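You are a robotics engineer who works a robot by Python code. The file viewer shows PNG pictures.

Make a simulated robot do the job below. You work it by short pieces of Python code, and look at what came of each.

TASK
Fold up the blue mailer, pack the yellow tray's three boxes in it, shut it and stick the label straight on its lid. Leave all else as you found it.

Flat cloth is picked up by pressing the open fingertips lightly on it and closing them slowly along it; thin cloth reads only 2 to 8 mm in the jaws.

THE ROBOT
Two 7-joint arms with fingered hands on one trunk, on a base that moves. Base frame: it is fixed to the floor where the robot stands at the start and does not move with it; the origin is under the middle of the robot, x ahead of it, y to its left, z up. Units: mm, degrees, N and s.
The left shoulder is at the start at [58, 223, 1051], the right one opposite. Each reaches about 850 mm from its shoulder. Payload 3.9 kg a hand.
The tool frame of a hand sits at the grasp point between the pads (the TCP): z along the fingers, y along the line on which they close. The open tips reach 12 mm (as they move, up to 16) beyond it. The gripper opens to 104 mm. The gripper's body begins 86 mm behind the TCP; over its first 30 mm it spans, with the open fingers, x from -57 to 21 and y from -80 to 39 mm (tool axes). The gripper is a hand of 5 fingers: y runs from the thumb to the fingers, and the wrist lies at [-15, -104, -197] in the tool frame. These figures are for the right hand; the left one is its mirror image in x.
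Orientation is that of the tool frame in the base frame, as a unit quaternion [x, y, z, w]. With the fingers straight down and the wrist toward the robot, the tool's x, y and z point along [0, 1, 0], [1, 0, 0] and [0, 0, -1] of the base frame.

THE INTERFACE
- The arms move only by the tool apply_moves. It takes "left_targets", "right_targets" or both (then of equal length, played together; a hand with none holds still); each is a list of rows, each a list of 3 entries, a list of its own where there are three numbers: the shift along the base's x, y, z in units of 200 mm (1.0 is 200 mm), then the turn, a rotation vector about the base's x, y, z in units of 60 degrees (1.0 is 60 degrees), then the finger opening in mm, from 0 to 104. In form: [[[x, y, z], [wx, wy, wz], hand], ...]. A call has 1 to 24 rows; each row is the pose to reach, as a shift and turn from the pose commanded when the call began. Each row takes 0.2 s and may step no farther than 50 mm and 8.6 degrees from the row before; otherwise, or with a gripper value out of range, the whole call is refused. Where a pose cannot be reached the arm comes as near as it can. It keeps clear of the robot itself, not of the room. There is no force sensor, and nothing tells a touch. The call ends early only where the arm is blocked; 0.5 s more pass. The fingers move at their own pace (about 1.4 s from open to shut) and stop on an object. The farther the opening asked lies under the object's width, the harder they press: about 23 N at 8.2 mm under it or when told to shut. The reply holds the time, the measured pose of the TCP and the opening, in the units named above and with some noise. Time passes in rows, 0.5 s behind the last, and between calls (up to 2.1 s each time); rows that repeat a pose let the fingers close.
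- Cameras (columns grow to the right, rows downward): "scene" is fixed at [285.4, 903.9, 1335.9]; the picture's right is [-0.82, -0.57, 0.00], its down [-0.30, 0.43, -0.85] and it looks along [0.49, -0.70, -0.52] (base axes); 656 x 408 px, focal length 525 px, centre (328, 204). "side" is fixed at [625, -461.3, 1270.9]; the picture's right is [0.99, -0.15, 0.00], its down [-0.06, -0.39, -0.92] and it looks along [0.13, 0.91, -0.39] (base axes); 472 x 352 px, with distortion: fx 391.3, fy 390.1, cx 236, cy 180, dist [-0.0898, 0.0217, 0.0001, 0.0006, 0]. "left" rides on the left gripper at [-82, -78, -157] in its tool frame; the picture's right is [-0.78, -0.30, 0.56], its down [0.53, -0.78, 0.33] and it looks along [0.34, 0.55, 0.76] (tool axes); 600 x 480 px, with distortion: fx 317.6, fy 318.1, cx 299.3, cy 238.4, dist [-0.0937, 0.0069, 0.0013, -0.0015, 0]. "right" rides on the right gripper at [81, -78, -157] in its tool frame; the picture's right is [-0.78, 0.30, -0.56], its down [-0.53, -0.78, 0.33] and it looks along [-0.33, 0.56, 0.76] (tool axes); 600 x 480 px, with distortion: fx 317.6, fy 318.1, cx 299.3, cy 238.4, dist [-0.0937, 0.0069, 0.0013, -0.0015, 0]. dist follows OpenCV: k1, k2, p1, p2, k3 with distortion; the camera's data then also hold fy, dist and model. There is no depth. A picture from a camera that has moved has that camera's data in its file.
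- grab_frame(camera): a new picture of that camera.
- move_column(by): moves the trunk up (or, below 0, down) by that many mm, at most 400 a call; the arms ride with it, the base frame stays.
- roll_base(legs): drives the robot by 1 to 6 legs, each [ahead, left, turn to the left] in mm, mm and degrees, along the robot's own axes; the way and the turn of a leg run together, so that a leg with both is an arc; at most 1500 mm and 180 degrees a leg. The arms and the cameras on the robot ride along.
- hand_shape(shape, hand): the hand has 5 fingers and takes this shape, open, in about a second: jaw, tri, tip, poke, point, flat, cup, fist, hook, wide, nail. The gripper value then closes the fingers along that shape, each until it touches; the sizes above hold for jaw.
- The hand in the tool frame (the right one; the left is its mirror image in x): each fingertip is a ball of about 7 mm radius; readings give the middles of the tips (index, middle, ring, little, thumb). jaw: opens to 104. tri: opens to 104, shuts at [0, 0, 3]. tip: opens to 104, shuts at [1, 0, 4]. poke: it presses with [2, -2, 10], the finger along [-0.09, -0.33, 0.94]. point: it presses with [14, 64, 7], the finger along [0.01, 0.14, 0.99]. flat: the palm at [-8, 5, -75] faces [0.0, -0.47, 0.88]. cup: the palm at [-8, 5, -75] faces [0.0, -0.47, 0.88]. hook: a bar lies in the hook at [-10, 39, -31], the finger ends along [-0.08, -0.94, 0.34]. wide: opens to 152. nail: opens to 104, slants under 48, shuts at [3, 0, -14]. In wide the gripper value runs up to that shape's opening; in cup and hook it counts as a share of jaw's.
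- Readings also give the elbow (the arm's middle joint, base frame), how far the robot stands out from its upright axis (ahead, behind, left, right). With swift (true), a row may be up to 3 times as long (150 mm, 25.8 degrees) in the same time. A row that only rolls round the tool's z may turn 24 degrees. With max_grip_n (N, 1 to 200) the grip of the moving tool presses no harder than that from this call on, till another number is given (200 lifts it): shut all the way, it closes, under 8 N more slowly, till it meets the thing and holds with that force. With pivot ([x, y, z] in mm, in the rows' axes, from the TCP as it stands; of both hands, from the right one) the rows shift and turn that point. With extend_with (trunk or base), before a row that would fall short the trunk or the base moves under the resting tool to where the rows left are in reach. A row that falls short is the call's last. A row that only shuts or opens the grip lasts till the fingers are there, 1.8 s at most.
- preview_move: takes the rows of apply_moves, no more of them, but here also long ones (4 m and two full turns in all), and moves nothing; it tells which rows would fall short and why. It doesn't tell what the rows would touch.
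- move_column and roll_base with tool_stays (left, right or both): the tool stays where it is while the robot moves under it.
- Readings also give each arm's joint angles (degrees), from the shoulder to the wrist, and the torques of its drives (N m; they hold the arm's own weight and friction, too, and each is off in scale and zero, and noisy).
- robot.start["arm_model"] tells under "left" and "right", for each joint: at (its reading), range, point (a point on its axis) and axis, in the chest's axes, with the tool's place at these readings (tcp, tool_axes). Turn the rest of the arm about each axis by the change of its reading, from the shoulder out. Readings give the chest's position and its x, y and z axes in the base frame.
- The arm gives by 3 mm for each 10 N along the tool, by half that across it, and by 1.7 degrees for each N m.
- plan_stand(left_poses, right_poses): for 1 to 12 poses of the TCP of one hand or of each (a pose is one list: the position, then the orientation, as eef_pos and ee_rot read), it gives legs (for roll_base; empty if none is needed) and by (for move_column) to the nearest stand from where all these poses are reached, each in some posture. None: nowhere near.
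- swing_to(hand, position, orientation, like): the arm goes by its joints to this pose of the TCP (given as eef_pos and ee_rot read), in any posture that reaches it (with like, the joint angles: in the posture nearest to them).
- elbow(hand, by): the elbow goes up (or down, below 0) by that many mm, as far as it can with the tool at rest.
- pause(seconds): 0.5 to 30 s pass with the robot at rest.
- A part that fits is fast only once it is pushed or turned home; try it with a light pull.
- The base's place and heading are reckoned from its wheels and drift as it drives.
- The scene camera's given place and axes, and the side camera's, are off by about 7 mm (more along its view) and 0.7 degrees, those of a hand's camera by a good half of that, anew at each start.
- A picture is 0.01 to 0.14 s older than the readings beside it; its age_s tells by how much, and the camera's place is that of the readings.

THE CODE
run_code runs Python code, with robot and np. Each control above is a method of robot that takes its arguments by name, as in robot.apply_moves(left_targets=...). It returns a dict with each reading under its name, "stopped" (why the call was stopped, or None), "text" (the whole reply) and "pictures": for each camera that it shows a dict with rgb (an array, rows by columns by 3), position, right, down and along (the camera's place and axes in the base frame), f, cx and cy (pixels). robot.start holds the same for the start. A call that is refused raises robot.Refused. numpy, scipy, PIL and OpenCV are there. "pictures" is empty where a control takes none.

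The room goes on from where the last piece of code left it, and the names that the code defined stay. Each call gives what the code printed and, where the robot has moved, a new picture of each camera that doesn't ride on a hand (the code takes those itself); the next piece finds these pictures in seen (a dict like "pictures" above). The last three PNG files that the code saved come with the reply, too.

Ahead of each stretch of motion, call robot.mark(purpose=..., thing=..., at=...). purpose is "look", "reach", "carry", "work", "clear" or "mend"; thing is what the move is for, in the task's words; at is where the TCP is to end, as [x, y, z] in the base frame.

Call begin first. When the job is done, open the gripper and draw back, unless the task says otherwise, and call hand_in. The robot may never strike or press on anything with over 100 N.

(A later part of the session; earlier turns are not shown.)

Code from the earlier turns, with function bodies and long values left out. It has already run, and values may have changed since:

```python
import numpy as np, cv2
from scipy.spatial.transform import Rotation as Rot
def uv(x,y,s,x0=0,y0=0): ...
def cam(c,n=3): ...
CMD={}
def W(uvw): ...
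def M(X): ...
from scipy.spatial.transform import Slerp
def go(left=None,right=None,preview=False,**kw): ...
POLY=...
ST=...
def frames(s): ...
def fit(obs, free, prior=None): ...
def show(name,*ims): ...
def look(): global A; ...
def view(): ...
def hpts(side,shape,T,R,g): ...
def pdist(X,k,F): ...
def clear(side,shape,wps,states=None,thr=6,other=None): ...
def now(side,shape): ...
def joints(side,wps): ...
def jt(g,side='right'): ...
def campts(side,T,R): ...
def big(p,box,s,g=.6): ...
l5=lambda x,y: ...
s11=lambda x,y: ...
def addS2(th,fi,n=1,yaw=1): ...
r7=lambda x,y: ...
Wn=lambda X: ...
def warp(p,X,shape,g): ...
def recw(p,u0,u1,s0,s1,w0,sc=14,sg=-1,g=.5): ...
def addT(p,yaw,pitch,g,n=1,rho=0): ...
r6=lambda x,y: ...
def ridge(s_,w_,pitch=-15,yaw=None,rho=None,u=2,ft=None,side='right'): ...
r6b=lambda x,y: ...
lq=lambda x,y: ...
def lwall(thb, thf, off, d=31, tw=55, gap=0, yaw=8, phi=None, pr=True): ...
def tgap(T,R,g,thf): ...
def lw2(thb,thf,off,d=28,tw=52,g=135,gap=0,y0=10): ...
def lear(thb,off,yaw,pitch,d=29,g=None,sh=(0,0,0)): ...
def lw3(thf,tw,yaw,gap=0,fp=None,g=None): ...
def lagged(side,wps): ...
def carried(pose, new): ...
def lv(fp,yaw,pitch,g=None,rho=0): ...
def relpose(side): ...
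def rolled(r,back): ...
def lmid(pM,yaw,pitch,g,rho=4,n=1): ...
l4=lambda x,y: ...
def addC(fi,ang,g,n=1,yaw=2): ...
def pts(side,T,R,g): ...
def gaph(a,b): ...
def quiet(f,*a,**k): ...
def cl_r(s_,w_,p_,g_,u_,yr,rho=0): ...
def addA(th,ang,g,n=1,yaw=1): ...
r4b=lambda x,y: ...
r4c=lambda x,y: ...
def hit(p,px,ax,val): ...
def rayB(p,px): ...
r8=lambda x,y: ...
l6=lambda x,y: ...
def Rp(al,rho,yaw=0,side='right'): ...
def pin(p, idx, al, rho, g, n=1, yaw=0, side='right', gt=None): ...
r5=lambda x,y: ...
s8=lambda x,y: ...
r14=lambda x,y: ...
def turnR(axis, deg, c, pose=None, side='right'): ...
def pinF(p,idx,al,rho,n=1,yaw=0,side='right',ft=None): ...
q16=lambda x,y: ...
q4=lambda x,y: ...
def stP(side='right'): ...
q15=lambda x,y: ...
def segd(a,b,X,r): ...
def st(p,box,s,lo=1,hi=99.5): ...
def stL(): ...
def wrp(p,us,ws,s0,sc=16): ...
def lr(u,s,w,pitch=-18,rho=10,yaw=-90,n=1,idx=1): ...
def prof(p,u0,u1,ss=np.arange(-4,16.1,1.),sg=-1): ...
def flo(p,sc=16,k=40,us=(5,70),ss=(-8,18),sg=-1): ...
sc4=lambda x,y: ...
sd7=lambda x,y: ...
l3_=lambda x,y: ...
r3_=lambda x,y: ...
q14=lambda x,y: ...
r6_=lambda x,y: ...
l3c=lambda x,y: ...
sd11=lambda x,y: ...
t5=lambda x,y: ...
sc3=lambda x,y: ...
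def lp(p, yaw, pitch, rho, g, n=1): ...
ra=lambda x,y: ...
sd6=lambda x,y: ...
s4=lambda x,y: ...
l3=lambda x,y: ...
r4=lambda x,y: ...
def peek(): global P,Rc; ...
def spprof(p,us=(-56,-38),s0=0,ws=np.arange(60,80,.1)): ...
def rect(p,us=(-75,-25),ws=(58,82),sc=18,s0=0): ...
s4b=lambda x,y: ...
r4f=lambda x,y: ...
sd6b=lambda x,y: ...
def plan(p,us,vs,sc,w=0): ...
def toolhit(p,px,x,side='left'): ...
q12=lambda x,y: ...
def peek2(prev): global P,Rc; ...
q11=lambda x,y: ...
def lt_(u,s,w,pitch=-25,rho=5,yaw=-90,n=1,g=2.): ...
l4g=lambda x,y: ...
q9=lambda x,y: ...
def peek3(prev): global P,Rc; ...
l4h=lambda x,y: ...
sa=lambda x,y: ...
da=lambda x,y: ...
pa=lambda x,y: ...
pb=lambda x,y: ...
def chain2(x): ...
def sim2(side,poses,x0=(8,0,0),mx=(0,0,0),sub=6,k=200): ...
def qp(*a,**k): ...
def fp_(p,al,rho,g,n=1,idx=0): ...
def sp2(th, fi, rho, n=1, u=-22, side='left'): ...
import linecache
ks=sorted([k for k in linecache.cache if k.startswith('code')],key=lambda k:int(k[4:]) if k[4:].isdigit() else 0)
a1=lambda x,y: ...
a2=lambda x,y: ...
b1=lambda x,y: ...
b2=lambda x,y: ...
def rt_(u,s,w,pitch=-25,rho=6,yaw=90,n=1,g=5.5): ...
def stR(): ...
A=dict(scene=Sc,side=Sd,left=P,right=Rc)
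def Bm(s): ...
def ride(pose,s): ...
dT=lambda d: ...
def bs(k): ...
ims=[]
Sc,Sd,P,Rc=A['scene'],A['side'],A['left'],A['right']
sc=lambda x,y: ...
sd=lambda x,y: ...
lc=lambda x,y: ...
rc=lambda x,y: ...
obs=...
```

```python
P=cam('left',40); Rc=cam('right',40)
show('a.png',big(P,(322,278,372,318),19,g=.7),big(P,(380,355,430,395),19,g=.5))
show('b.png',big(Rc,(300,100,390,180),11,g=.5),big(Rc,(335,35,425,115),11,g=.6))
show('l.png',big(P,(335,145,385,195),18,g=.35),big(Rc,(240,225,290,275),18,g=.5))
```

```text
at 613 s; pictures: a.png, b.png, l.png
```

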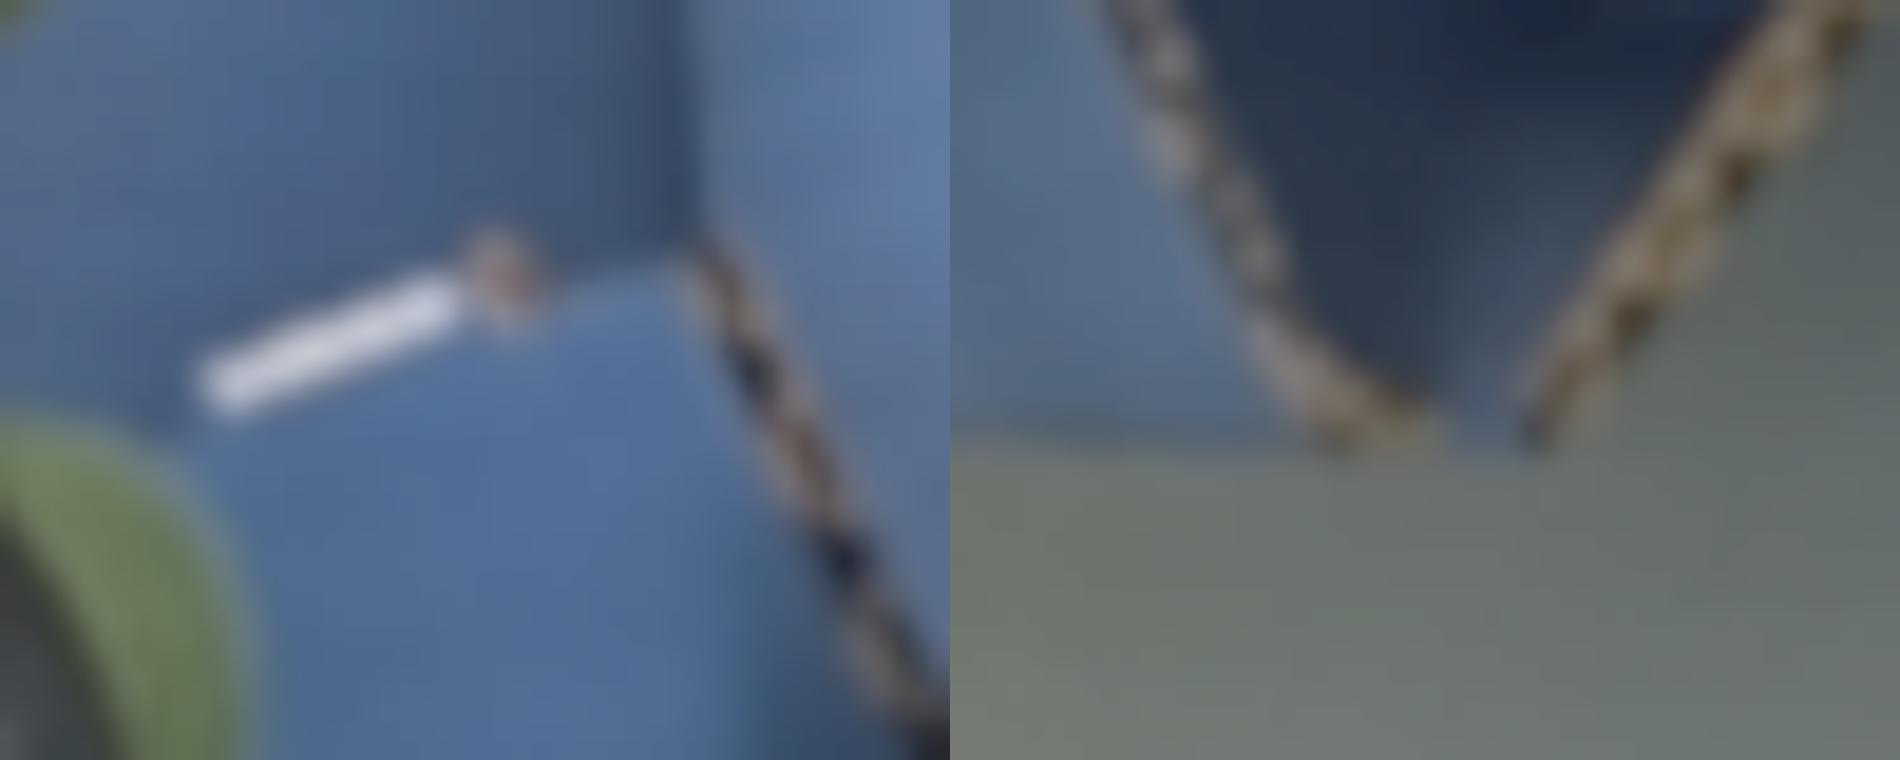

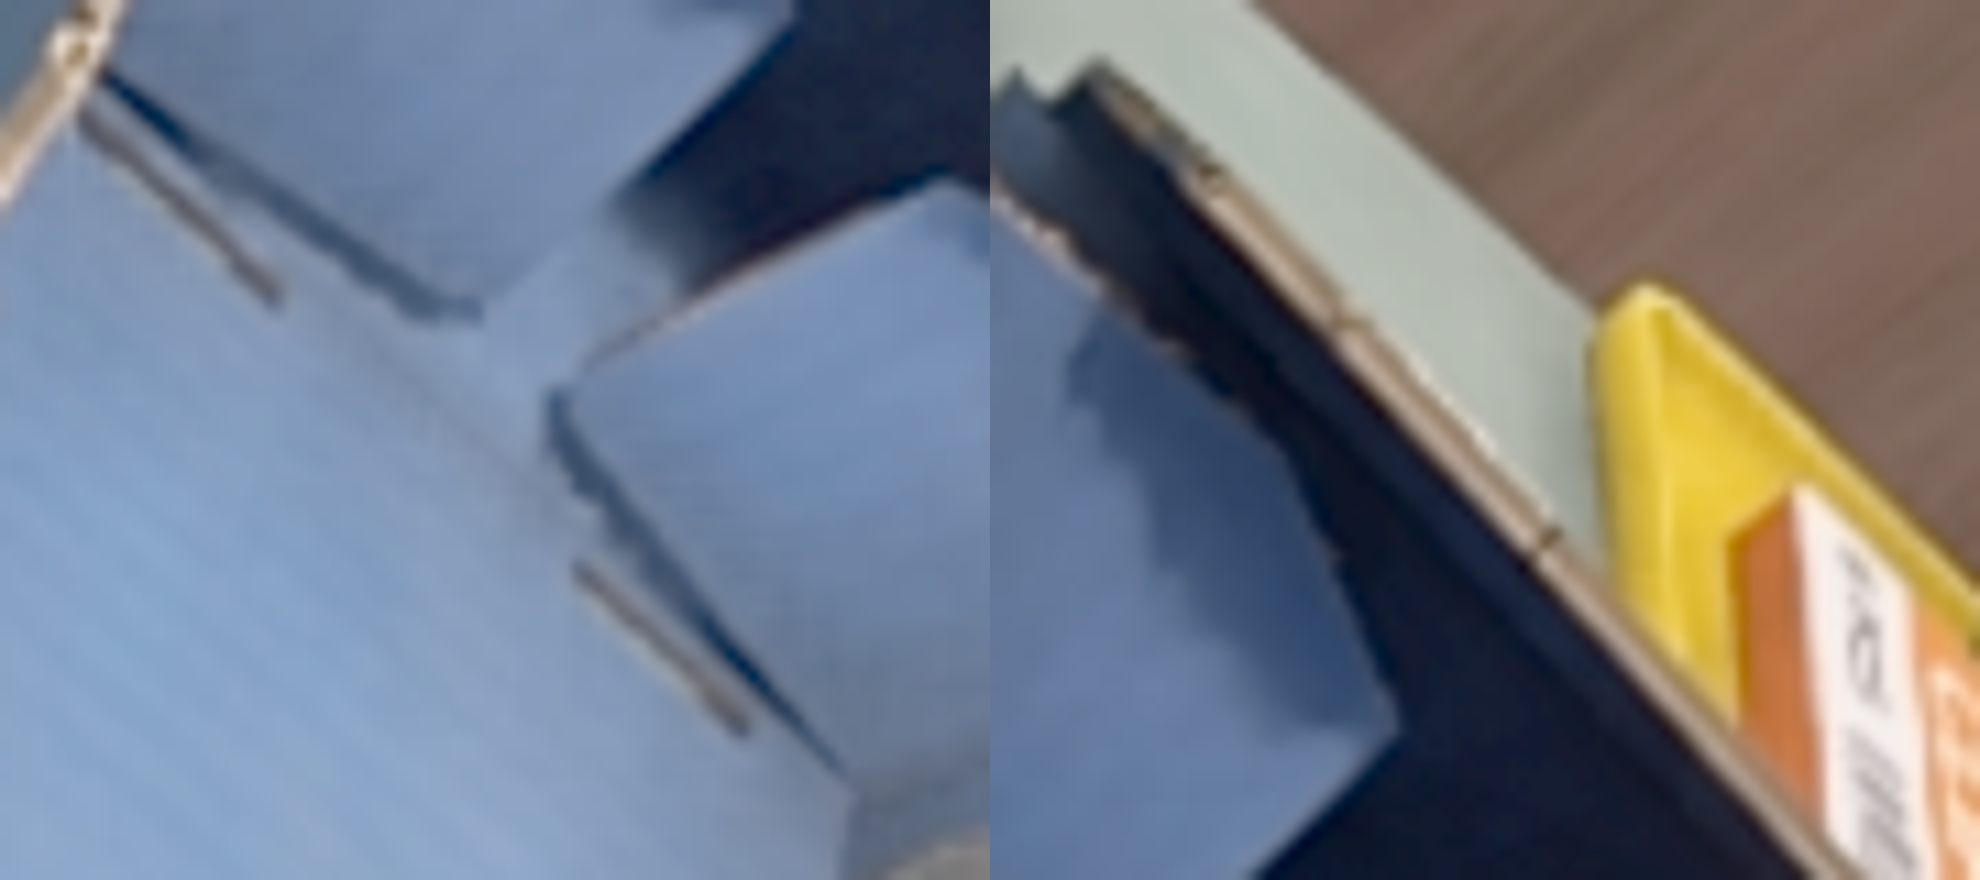

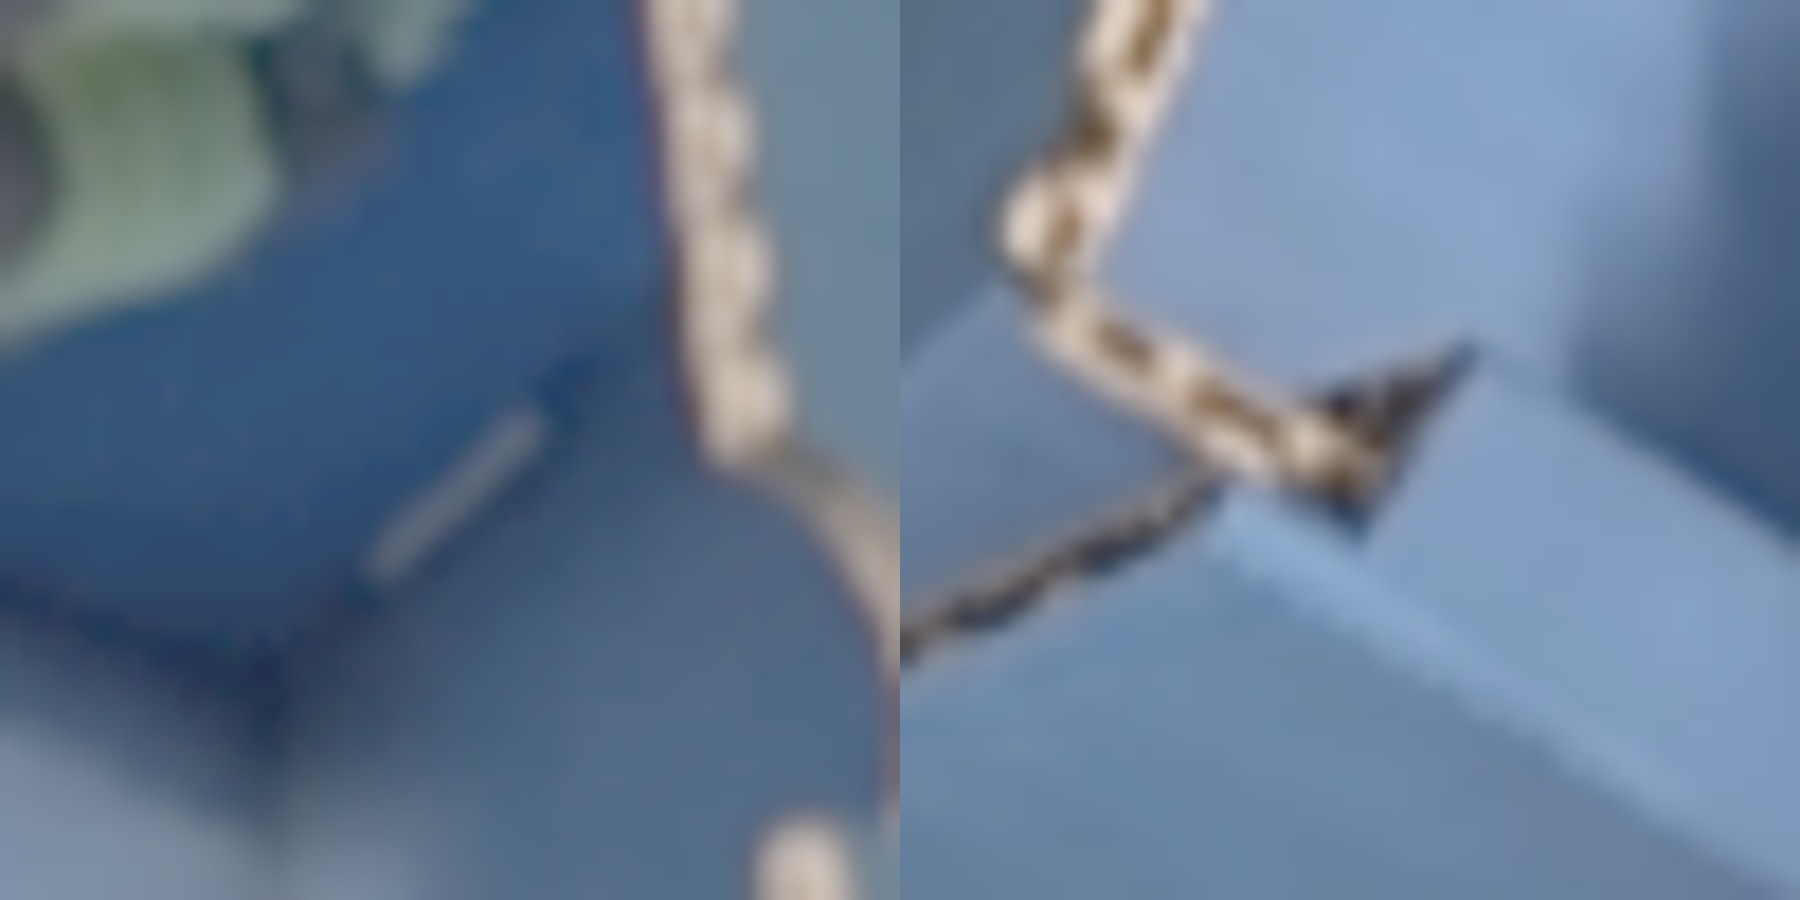

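```python
pR=(M(CMD['right'][0]),CMD['right'][1],0.)
new=(35,0,0); p1=carried(pR,new)
ST_b=dict(ST); ST.update(u=35,v=0,yaw=0,w=0,roll=0,spL=54,inL=54,outL=49); yB=0
p2=pin([-19,-9.5,23],4,9,-32,8,side='right')
Rr=[p1[:2]+(12.,4),p2[:2]+(12.,5),(None,None,0.,2)]
FL0=jt(5,'left'); e=lt_(20,3,104,rho=6,g=5.5)
L=[(M(CMD['left'][0])+[-3,-15,8],None,8.,3),(e[0]+[0,55,22],Slerp([0,1],Rot.from_matrix([CMD['left'][1],e[1]]))(.8).as_matrix(),5.5,5),e[:3]+(3,)]
X,r_,n_=hpts('right','jaw',p2[0],p2[1],8); cR_,crr=campts('right',p2[0],p2[1])
clear('left','jaw',L,None,thr=14,other=(np.vstack([X,cR_]),np.r_[r_,crr])); joints('left',L); joints('right',Rr); go(left=L,right=Rr,preview=True)
```

```text
g 8 [[-23.6, 13.8, 22.6], [-9.1, 12.4, 31.5], [2.4, 11.6, 43.4], [8.5, 10.3, 62.0], [-19.0, -9.5, 23.0]] tcp [ 2.  27.3]
[[15.0, -14.7, 94.1], [31.9, -14.7, 95.8], [47.5, -17.3, 100.7], [61.4, -24.1, 112.6], [20.0, 3.0, 104.0]]
0 wp 0 {}
1 wp 0 {}
2 wp 0 {}
3 wp 1 {}
4 wp 1 {}
5 wp 1 {}
6 wp 1 {}
7 wp 1 {}
8 wp 2 {'hand': (11.9, 'i2')}
9 wp 2 {'hand': (10.9, 'i2'), 'dustR': (13.4, 'l2')}
10 wp 2 {'dustR': (12.0, 'l2')}
0 [91, 56, -99, 117, 73, -27, -25] 0.0 [-265.  485.  342.]
1 [69, 55, -72, 117, 71, -40, -30] 0.0 [-272.  480.  276.]
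2 [63, 52, -64, 117, 69, -45, -31] 0.0 [-272.  472.  254.]
3 [67, 43, -65, 112, 67, -55, -28] 0.0 [-231.  432.  249.]
4 [73, 34, -69, 104, 68, -62, -25] 0.0 [-194.  390.  263.]
5 [79, 25, -75, 94, 72, -66, -24] 0.0 [-166.  345.  284.]
6 [83, 15, -79, 82, 76, -69, -26] 0.0 [-146.  292.  304.]
7 [86, 5, -81, 67, 80, -73, -30] 0.0 [-137.  231.  319.]
8 [87, -1, -82, 59, 81, -75, -32] 0.0 [-138.  200.  320.]
9 [87, -7, -82, 51, 82, -77, -34] 0.0 [-142.  165.  320.]
10 [87, -14, -82, 39, 82, -78, -38] 0.0 [-152.  125.  321.]
0 [61, 38, -63, 95, 78, -63, -30] 0.0 [-231. -411.  216.]
1 [62, 38, -64, 93, 82, -64, -35] 0.0 [-229. -411.  220.]
2 [62, 38, -64, 91, 85, -65, -40] 0.0 [-227. -409.  221.]
3 [63, 37, -64, 89, 87, -66, -46] 0.0 [-224. -407.  222.]
4 [59, 39, -62, 93, 84, -62, -47] 0.0 [-238. -416.  211.]
5 [55, 41, -59, 97, 80, -58, -49] 0.0 [-253. -424.  199.]
6 [50, 42, -56, 100, 77, -53, -52] 0.0 [-269. -430.  187.]
7 [45, 43, -54, 102, 74, -48, -56] 0.0 [-285. -435.  175.]
8 [41, 44, -51, 104, 72, -43, -60] 0.0 [-301. -439.  164.]
9 [40, 44, -50, 104, 72, -44, -60] 0.0 [-303. -437.  161.]
10 [40, 43, -49, 104, 72, -44, -60] 0.0 [-303. -436.  159.]
11 rows: every row is in reach
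left fingertips at the last pose, as now bent (base frame): [[727.0, 204.0, 913.0], [744.0, 205.0, 915.0], [760.0, 204.0, 921.0], [774.0, 198.0, 933.0], [730.0, 228.0, 926.0]]
right fingertips at the last pose, as now bent (base frame): [[685.0, 233.0, 845.0], [700.0, 234.0, 853.0], [712.0, 234.0, 866.0], [719.0, 233.0, 884.0], [693.0, 209.0, 846.0]]
at 613 s; pictures: scene, side
```

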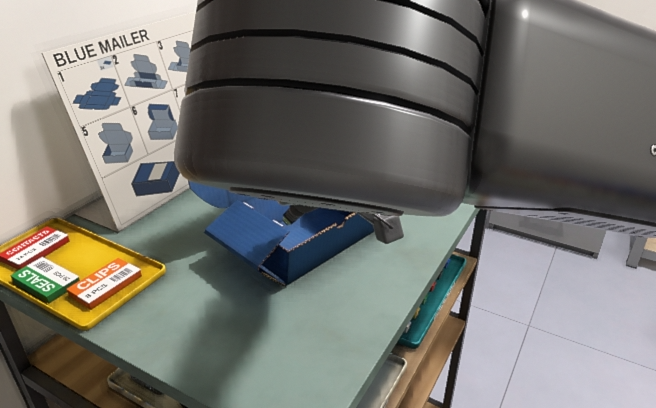

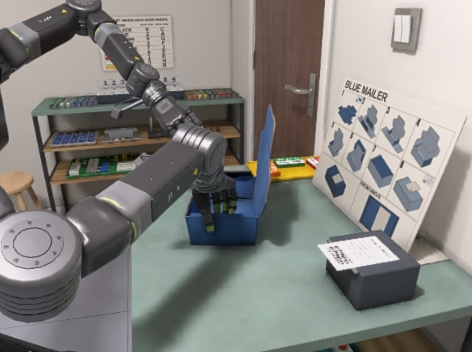

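```python
L=[L[0],(L[1][0],L[1][1],5.5,8)]
robot.mark(purpose='mend',thing='blue mailer: square it and pinch the right wall shut again',at=[float(x) for x in W(p2[0])])
go(left=L,right=Rr,max_grip_n=10); ST.update(spR=75,inR=103); look(); stP()
```

```text
left tcp [ 56.97 -59.69 122.91] err [ 1.79  0.08 -0.34] 1.0deg g 7.1 q [  98.    5. -103.   67.  100.  -59.  -31.] tq [19.63, 0.69, 6.86, -1.54, 0.15, 0.76, -0.19]
   tips [[52.6, -68.0, 114.3], [69.0, -68.5, 118.5], [84.0, -69.7, 124.6], [96.6, -76.0, 139.6], [57.1, -47.9, 122.5]]
right tcp [  13.57 -104.86   25.31] err [-0.89  0.18 -1.02] 1.6deg g 9.3 q [ 43.  46. -55. 103.  76. -41. -62.] tq [12.2, 5.61, 6.0, 4.61, 0.27, 0.97, 0.22]
   tips [[11.4, -93.6, 21.1], [24.4, -95.7, 29.6], [37.7, -98.7, 41.2], [43.1, -100.9, 58.4], [14.0, -114.6, 22.4]]
  >> left joints allow a turn about the tool's z of: [40.0, -140.0]
  >> right joints allow a turn about the tool's z of: [90.0, -80.0]
[[-23.6, 13.4, 22.1], [-10.6, 11.3, 30.6], [2.7, 8.3, 42.2], [8.1, 6.1, 59.4], [-21.0, -7.6, 23.4]] [[4.7, 10.5, 4.1], [-10.9, 9.5, 3.4], [-28.4, 8.0, 0.1], [-42.0, 8.5, -11.9], [0.5, -10.1, 1.2]]
F (array([ 11.1,  34.7, -12.4]), array([ 0.5,  0.7, -2.2,  2.7, -1.8,  0.3, -0.6]))
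at 618 s; pictures: scene, side, a.png, b.png
```

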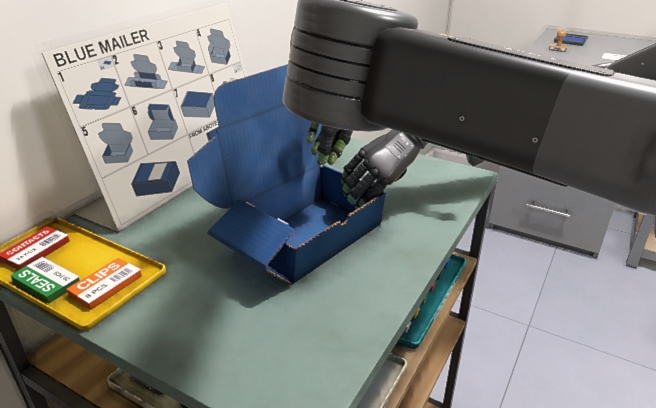

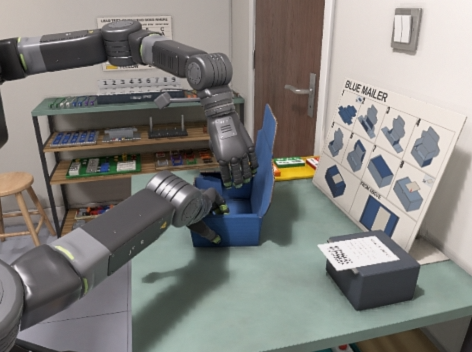

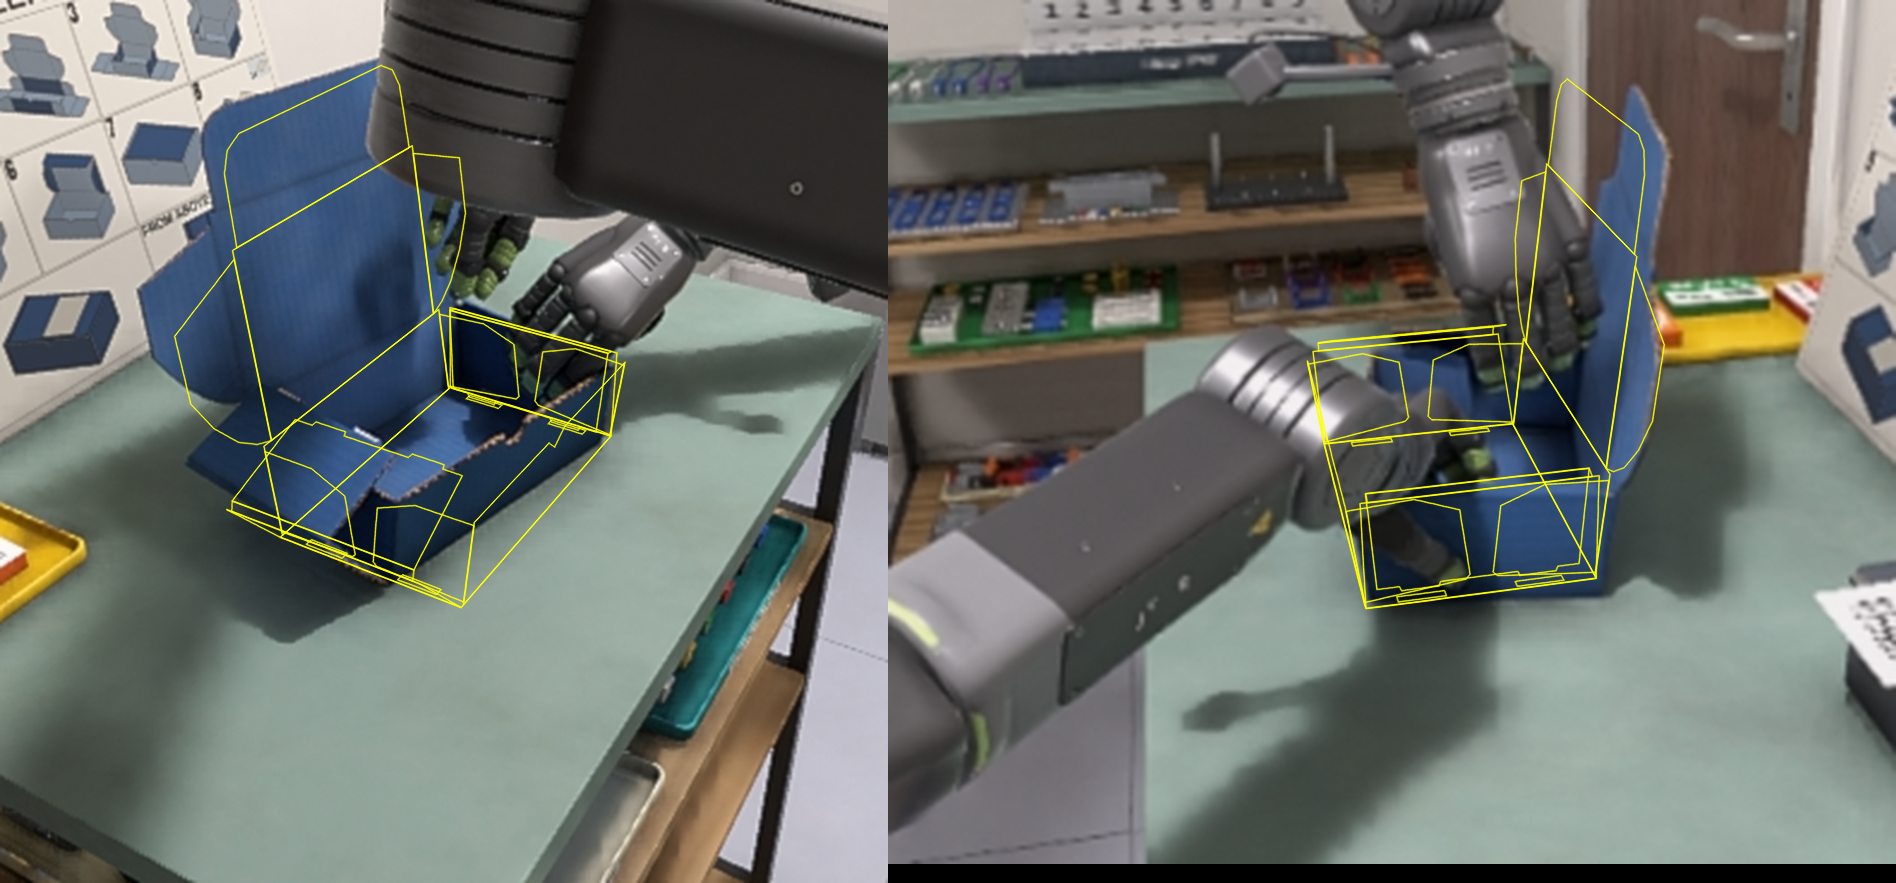

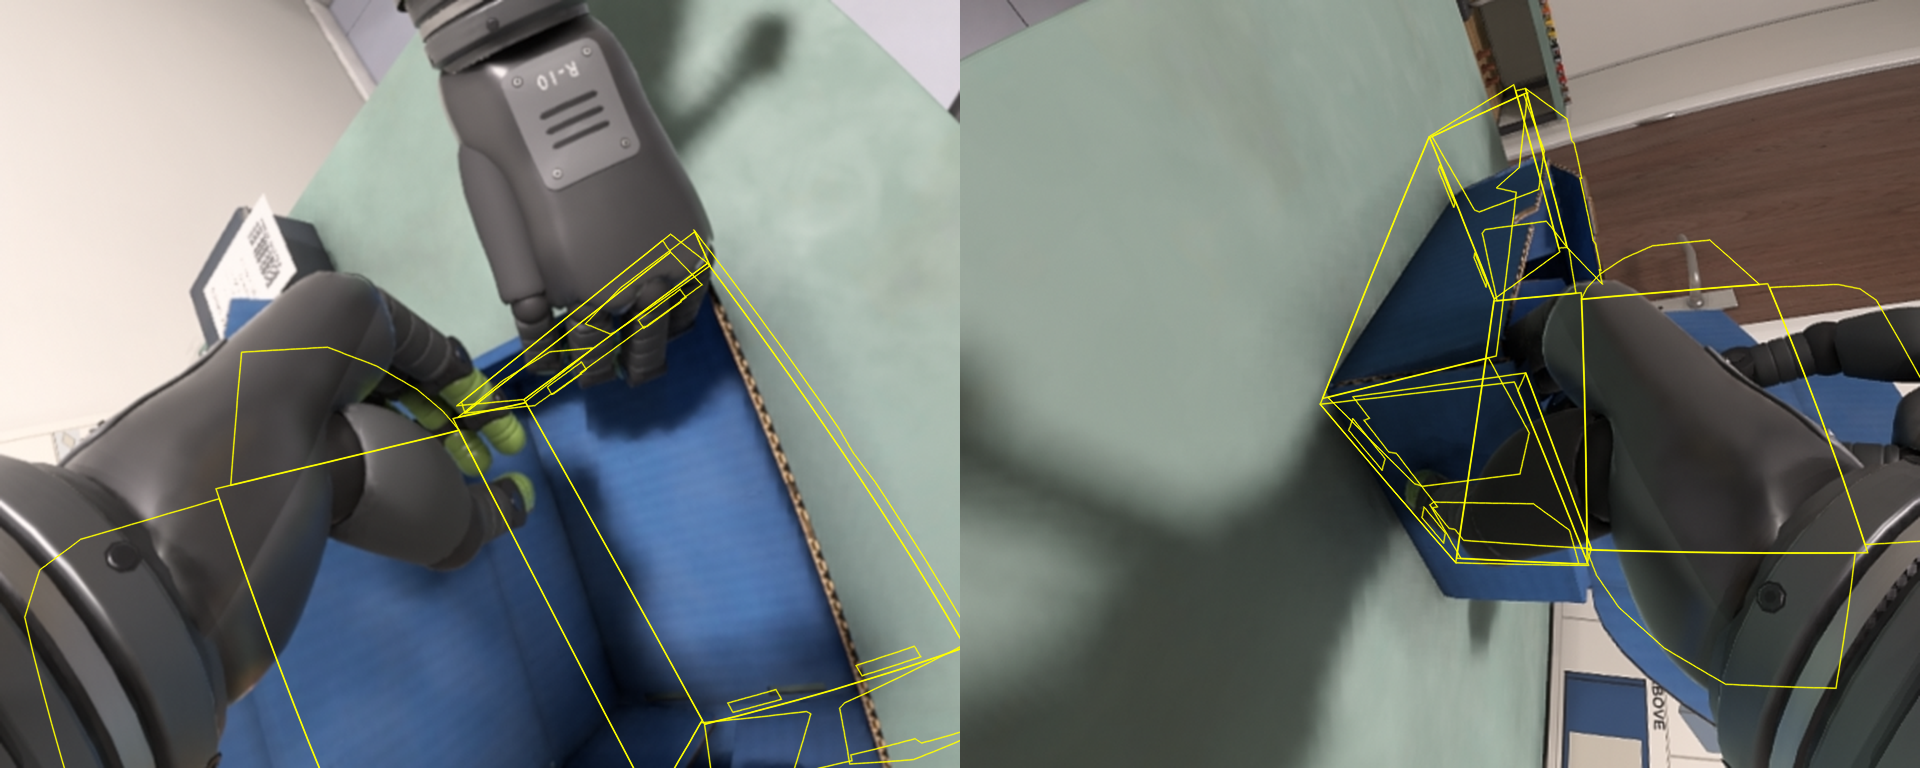

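```python
Sc,Sd,P,Rc=A['scene'],A['side'],A['left'],A['right']
show('a.png',big(Sc,(180,150,400,295),5,g=.5),big(Sd,(175,95,285,255),7,g=.6))
show('b.png',big(P,(280,110,600,480),3,g=.45),big(Rc,(210,80,510,400),3,g=.4))
```

```text
at 618 s; pictures: a.png, b.png
```

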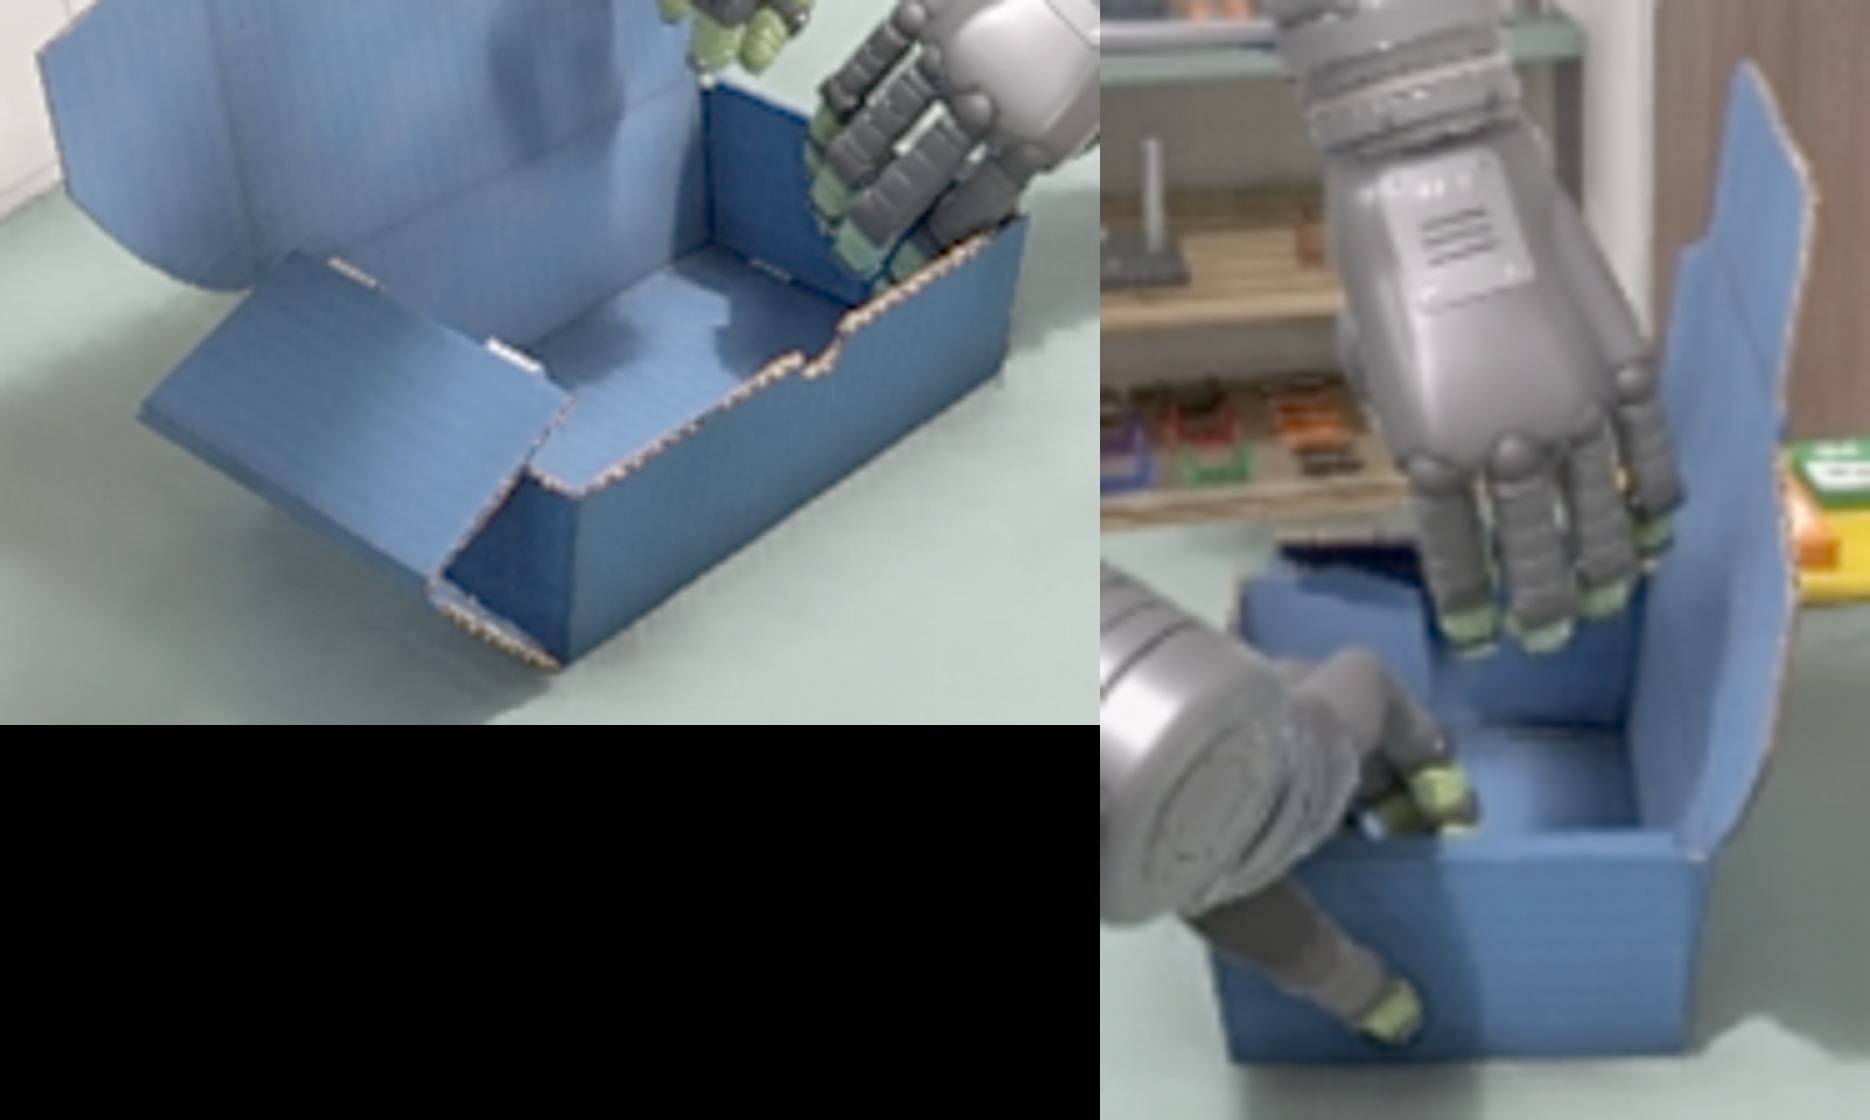

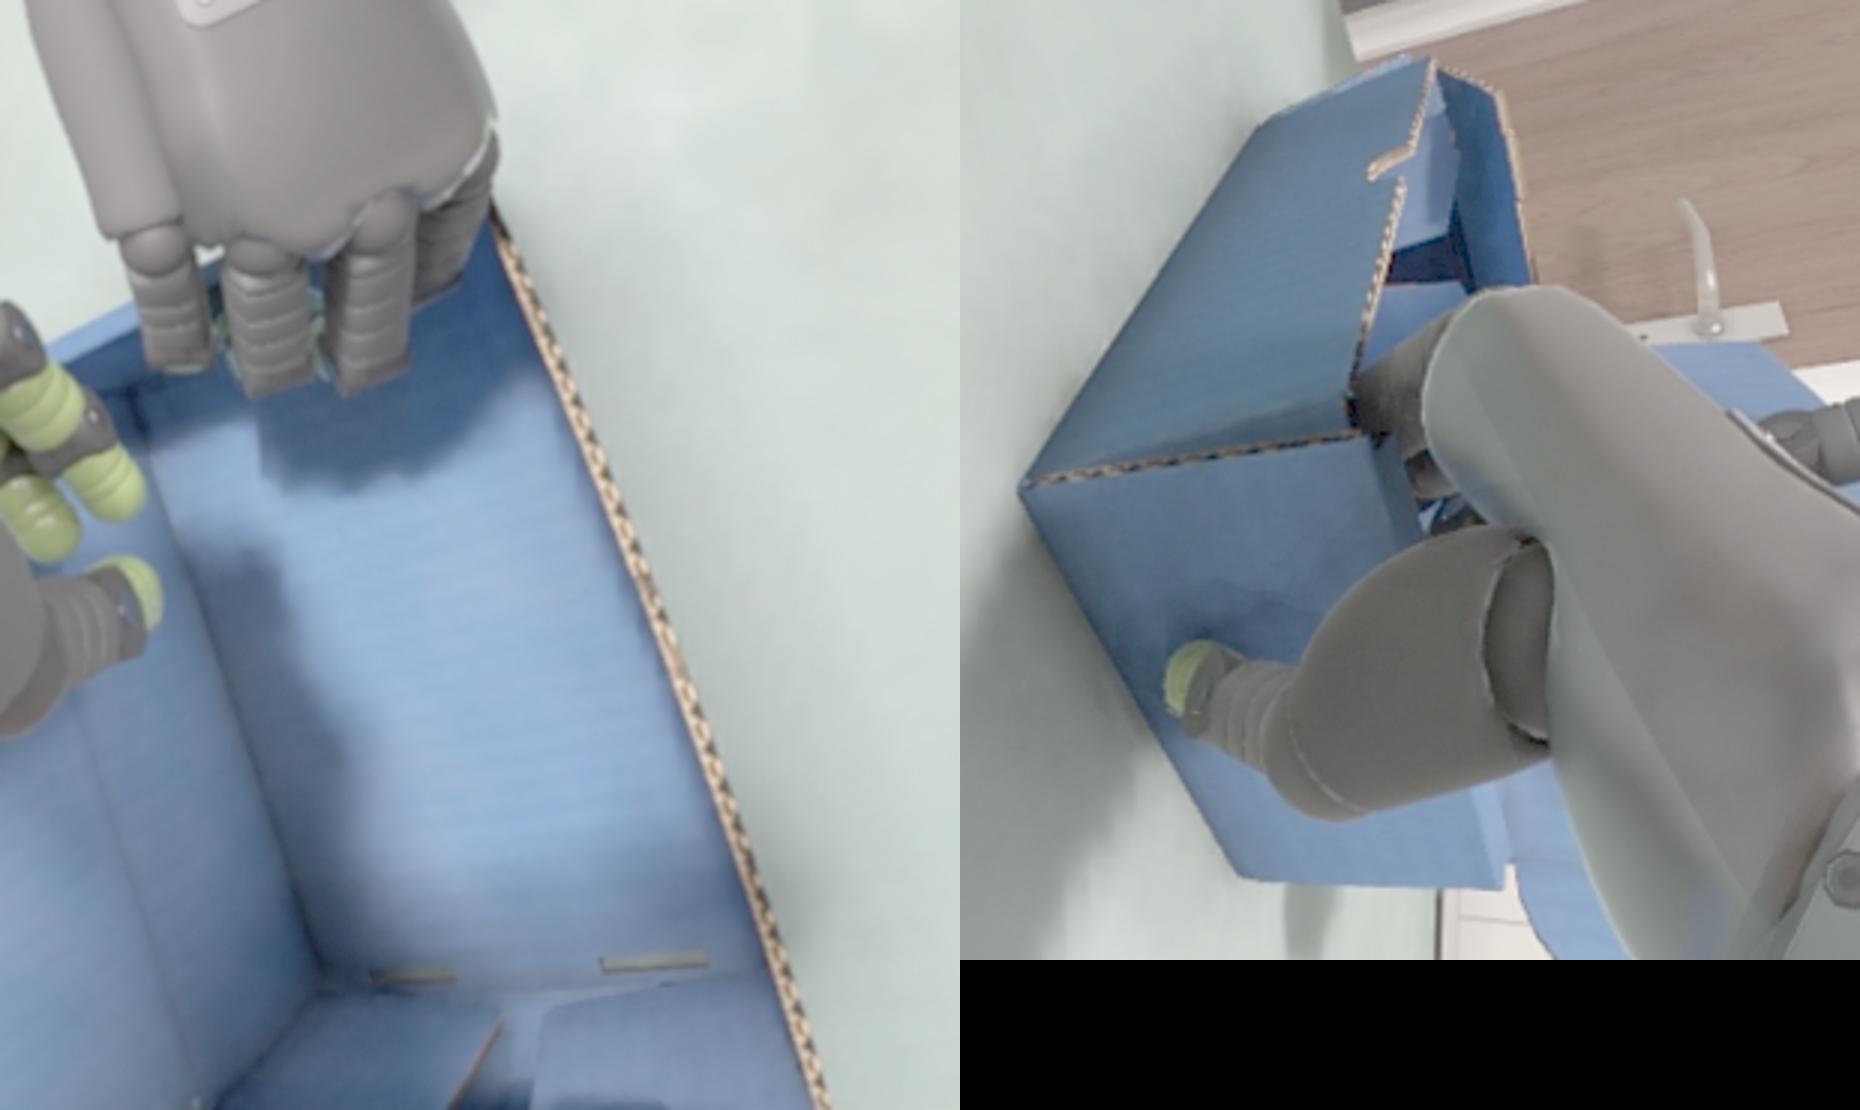

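```python
sc=lambda x,y:uv(x,y,5,180,150); sd=lambda x,y:uv(x-1100,y,7,175,95); lc=lambda x,y:uv(x,y,3,280,110); rc=lambda x,y:uv(x-960,y,3,210,80)
ST.update(u=57,v=-3,yaw=-13)
obs=[(Sc,sc(565,667),'base',(-68,107,-2)),(Sc,sc(578,493),'front',(-134,104.5)),(Sc,sc(572,398),'inL',(-60,248,-1)),(Sc,sc(295,250),'inL',(60,248,-1)),(Sc,sc(1026,217),'front',(-134,-104.5)),(Sc,sc(40,52),'dustL',(236,155.3)),(Sc,sc(1003,372),'base',(-68,-107,-2)),
(Sd,sd(1233,1060),'outR',(-68,-107,-2)),(Sd,sd(1686,1051),'outR',(68,-107,-2)),(Sd,sd(1712,858),'outR',(68,-176.5,-2)),(Sd,sd(1685,250),'dustL',(236,155.3)),
(P,lc(601,958),'base',(-21.2,98.8)),(P,lc(709,966),'base',(-48.8,103.3)),(P,lc(370,970),'base',(48.8,98.8)),(P,lc(455,979),'base',(21.2,103.3)),
(Rc,rc(1019,490),'outR',(-68,-107,-2)),(Rc,rc(1240,877),'outR',(68,-107,-2)),(Rc,rc(1433,60),'front',(-134,104.5)),(Rc,rc(1350,397),'front',(-134,-104.5)),(Rc,rc(1503,889),'outR',(68,-176.5,-2)),(Rc,rc(1368,440),'outR',(-68,-176.5,-2))]
fit(obs,['u','v','yaw','outL','inL','front','back','outR','roll','w']); yB=ST['yaw']; view(); stP()
X,r_,n_=now('right','jaw'); F=frames(ST); d=pdist(X,'front',F)-r_; print(d.min(),n_[d.argmin()])
```

```text
{'u': 58.6, 'v': -5.3, 'yaw': -11.9, 'outL': 48.4, 'inL': 54.4, 'front': 84.1, 'back': 84.0, 'outR': 90.7, 'roll': 0.9, 'w': 0.3} res [[-0.7, 1.4], [0.1, 0.0], [-0.2, -0.1], [0.2, 0.1], [-0.3, 0.5], [0.1, 0.3], [-0.5, 1.4], [-0.7, 0.6], [0.3, 0.8], [-2.6, -0.9], [0.2, 0.1], [-0.3, -0.2], [0.6, -0.3], [-0.1, -0.0], [1.4, 0.6], [0.3, -0.2], [1.1, 1.4], [1.6, 0.9], [-2.8, 0.0], [0.5, 0.4], [1.2, 0.2]]
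[[-27.9, 11.3, 23.4], [-14.8, 12.0, 31.9], [-1.2, 12.0, 43.4], [4.5, 11.3, 60.7], [-21.1, -8.8, 25.0]] [[4.7, 10.5, 4.1], [-10.9, 9.5, 3.4], [-28.4, 8.0, 0.1], [-42.0, 8.5, -11.9], [0.5, -10.1, 1.2]]
F (array([ 11.1,  34.7, -12.4]), array([ 0.5,  0.7, -2.2,  2.7, -1.8,  0.3, -0.6]))
5.258743752199228 i1
at 618 s; pictures: a.png, b.png
```

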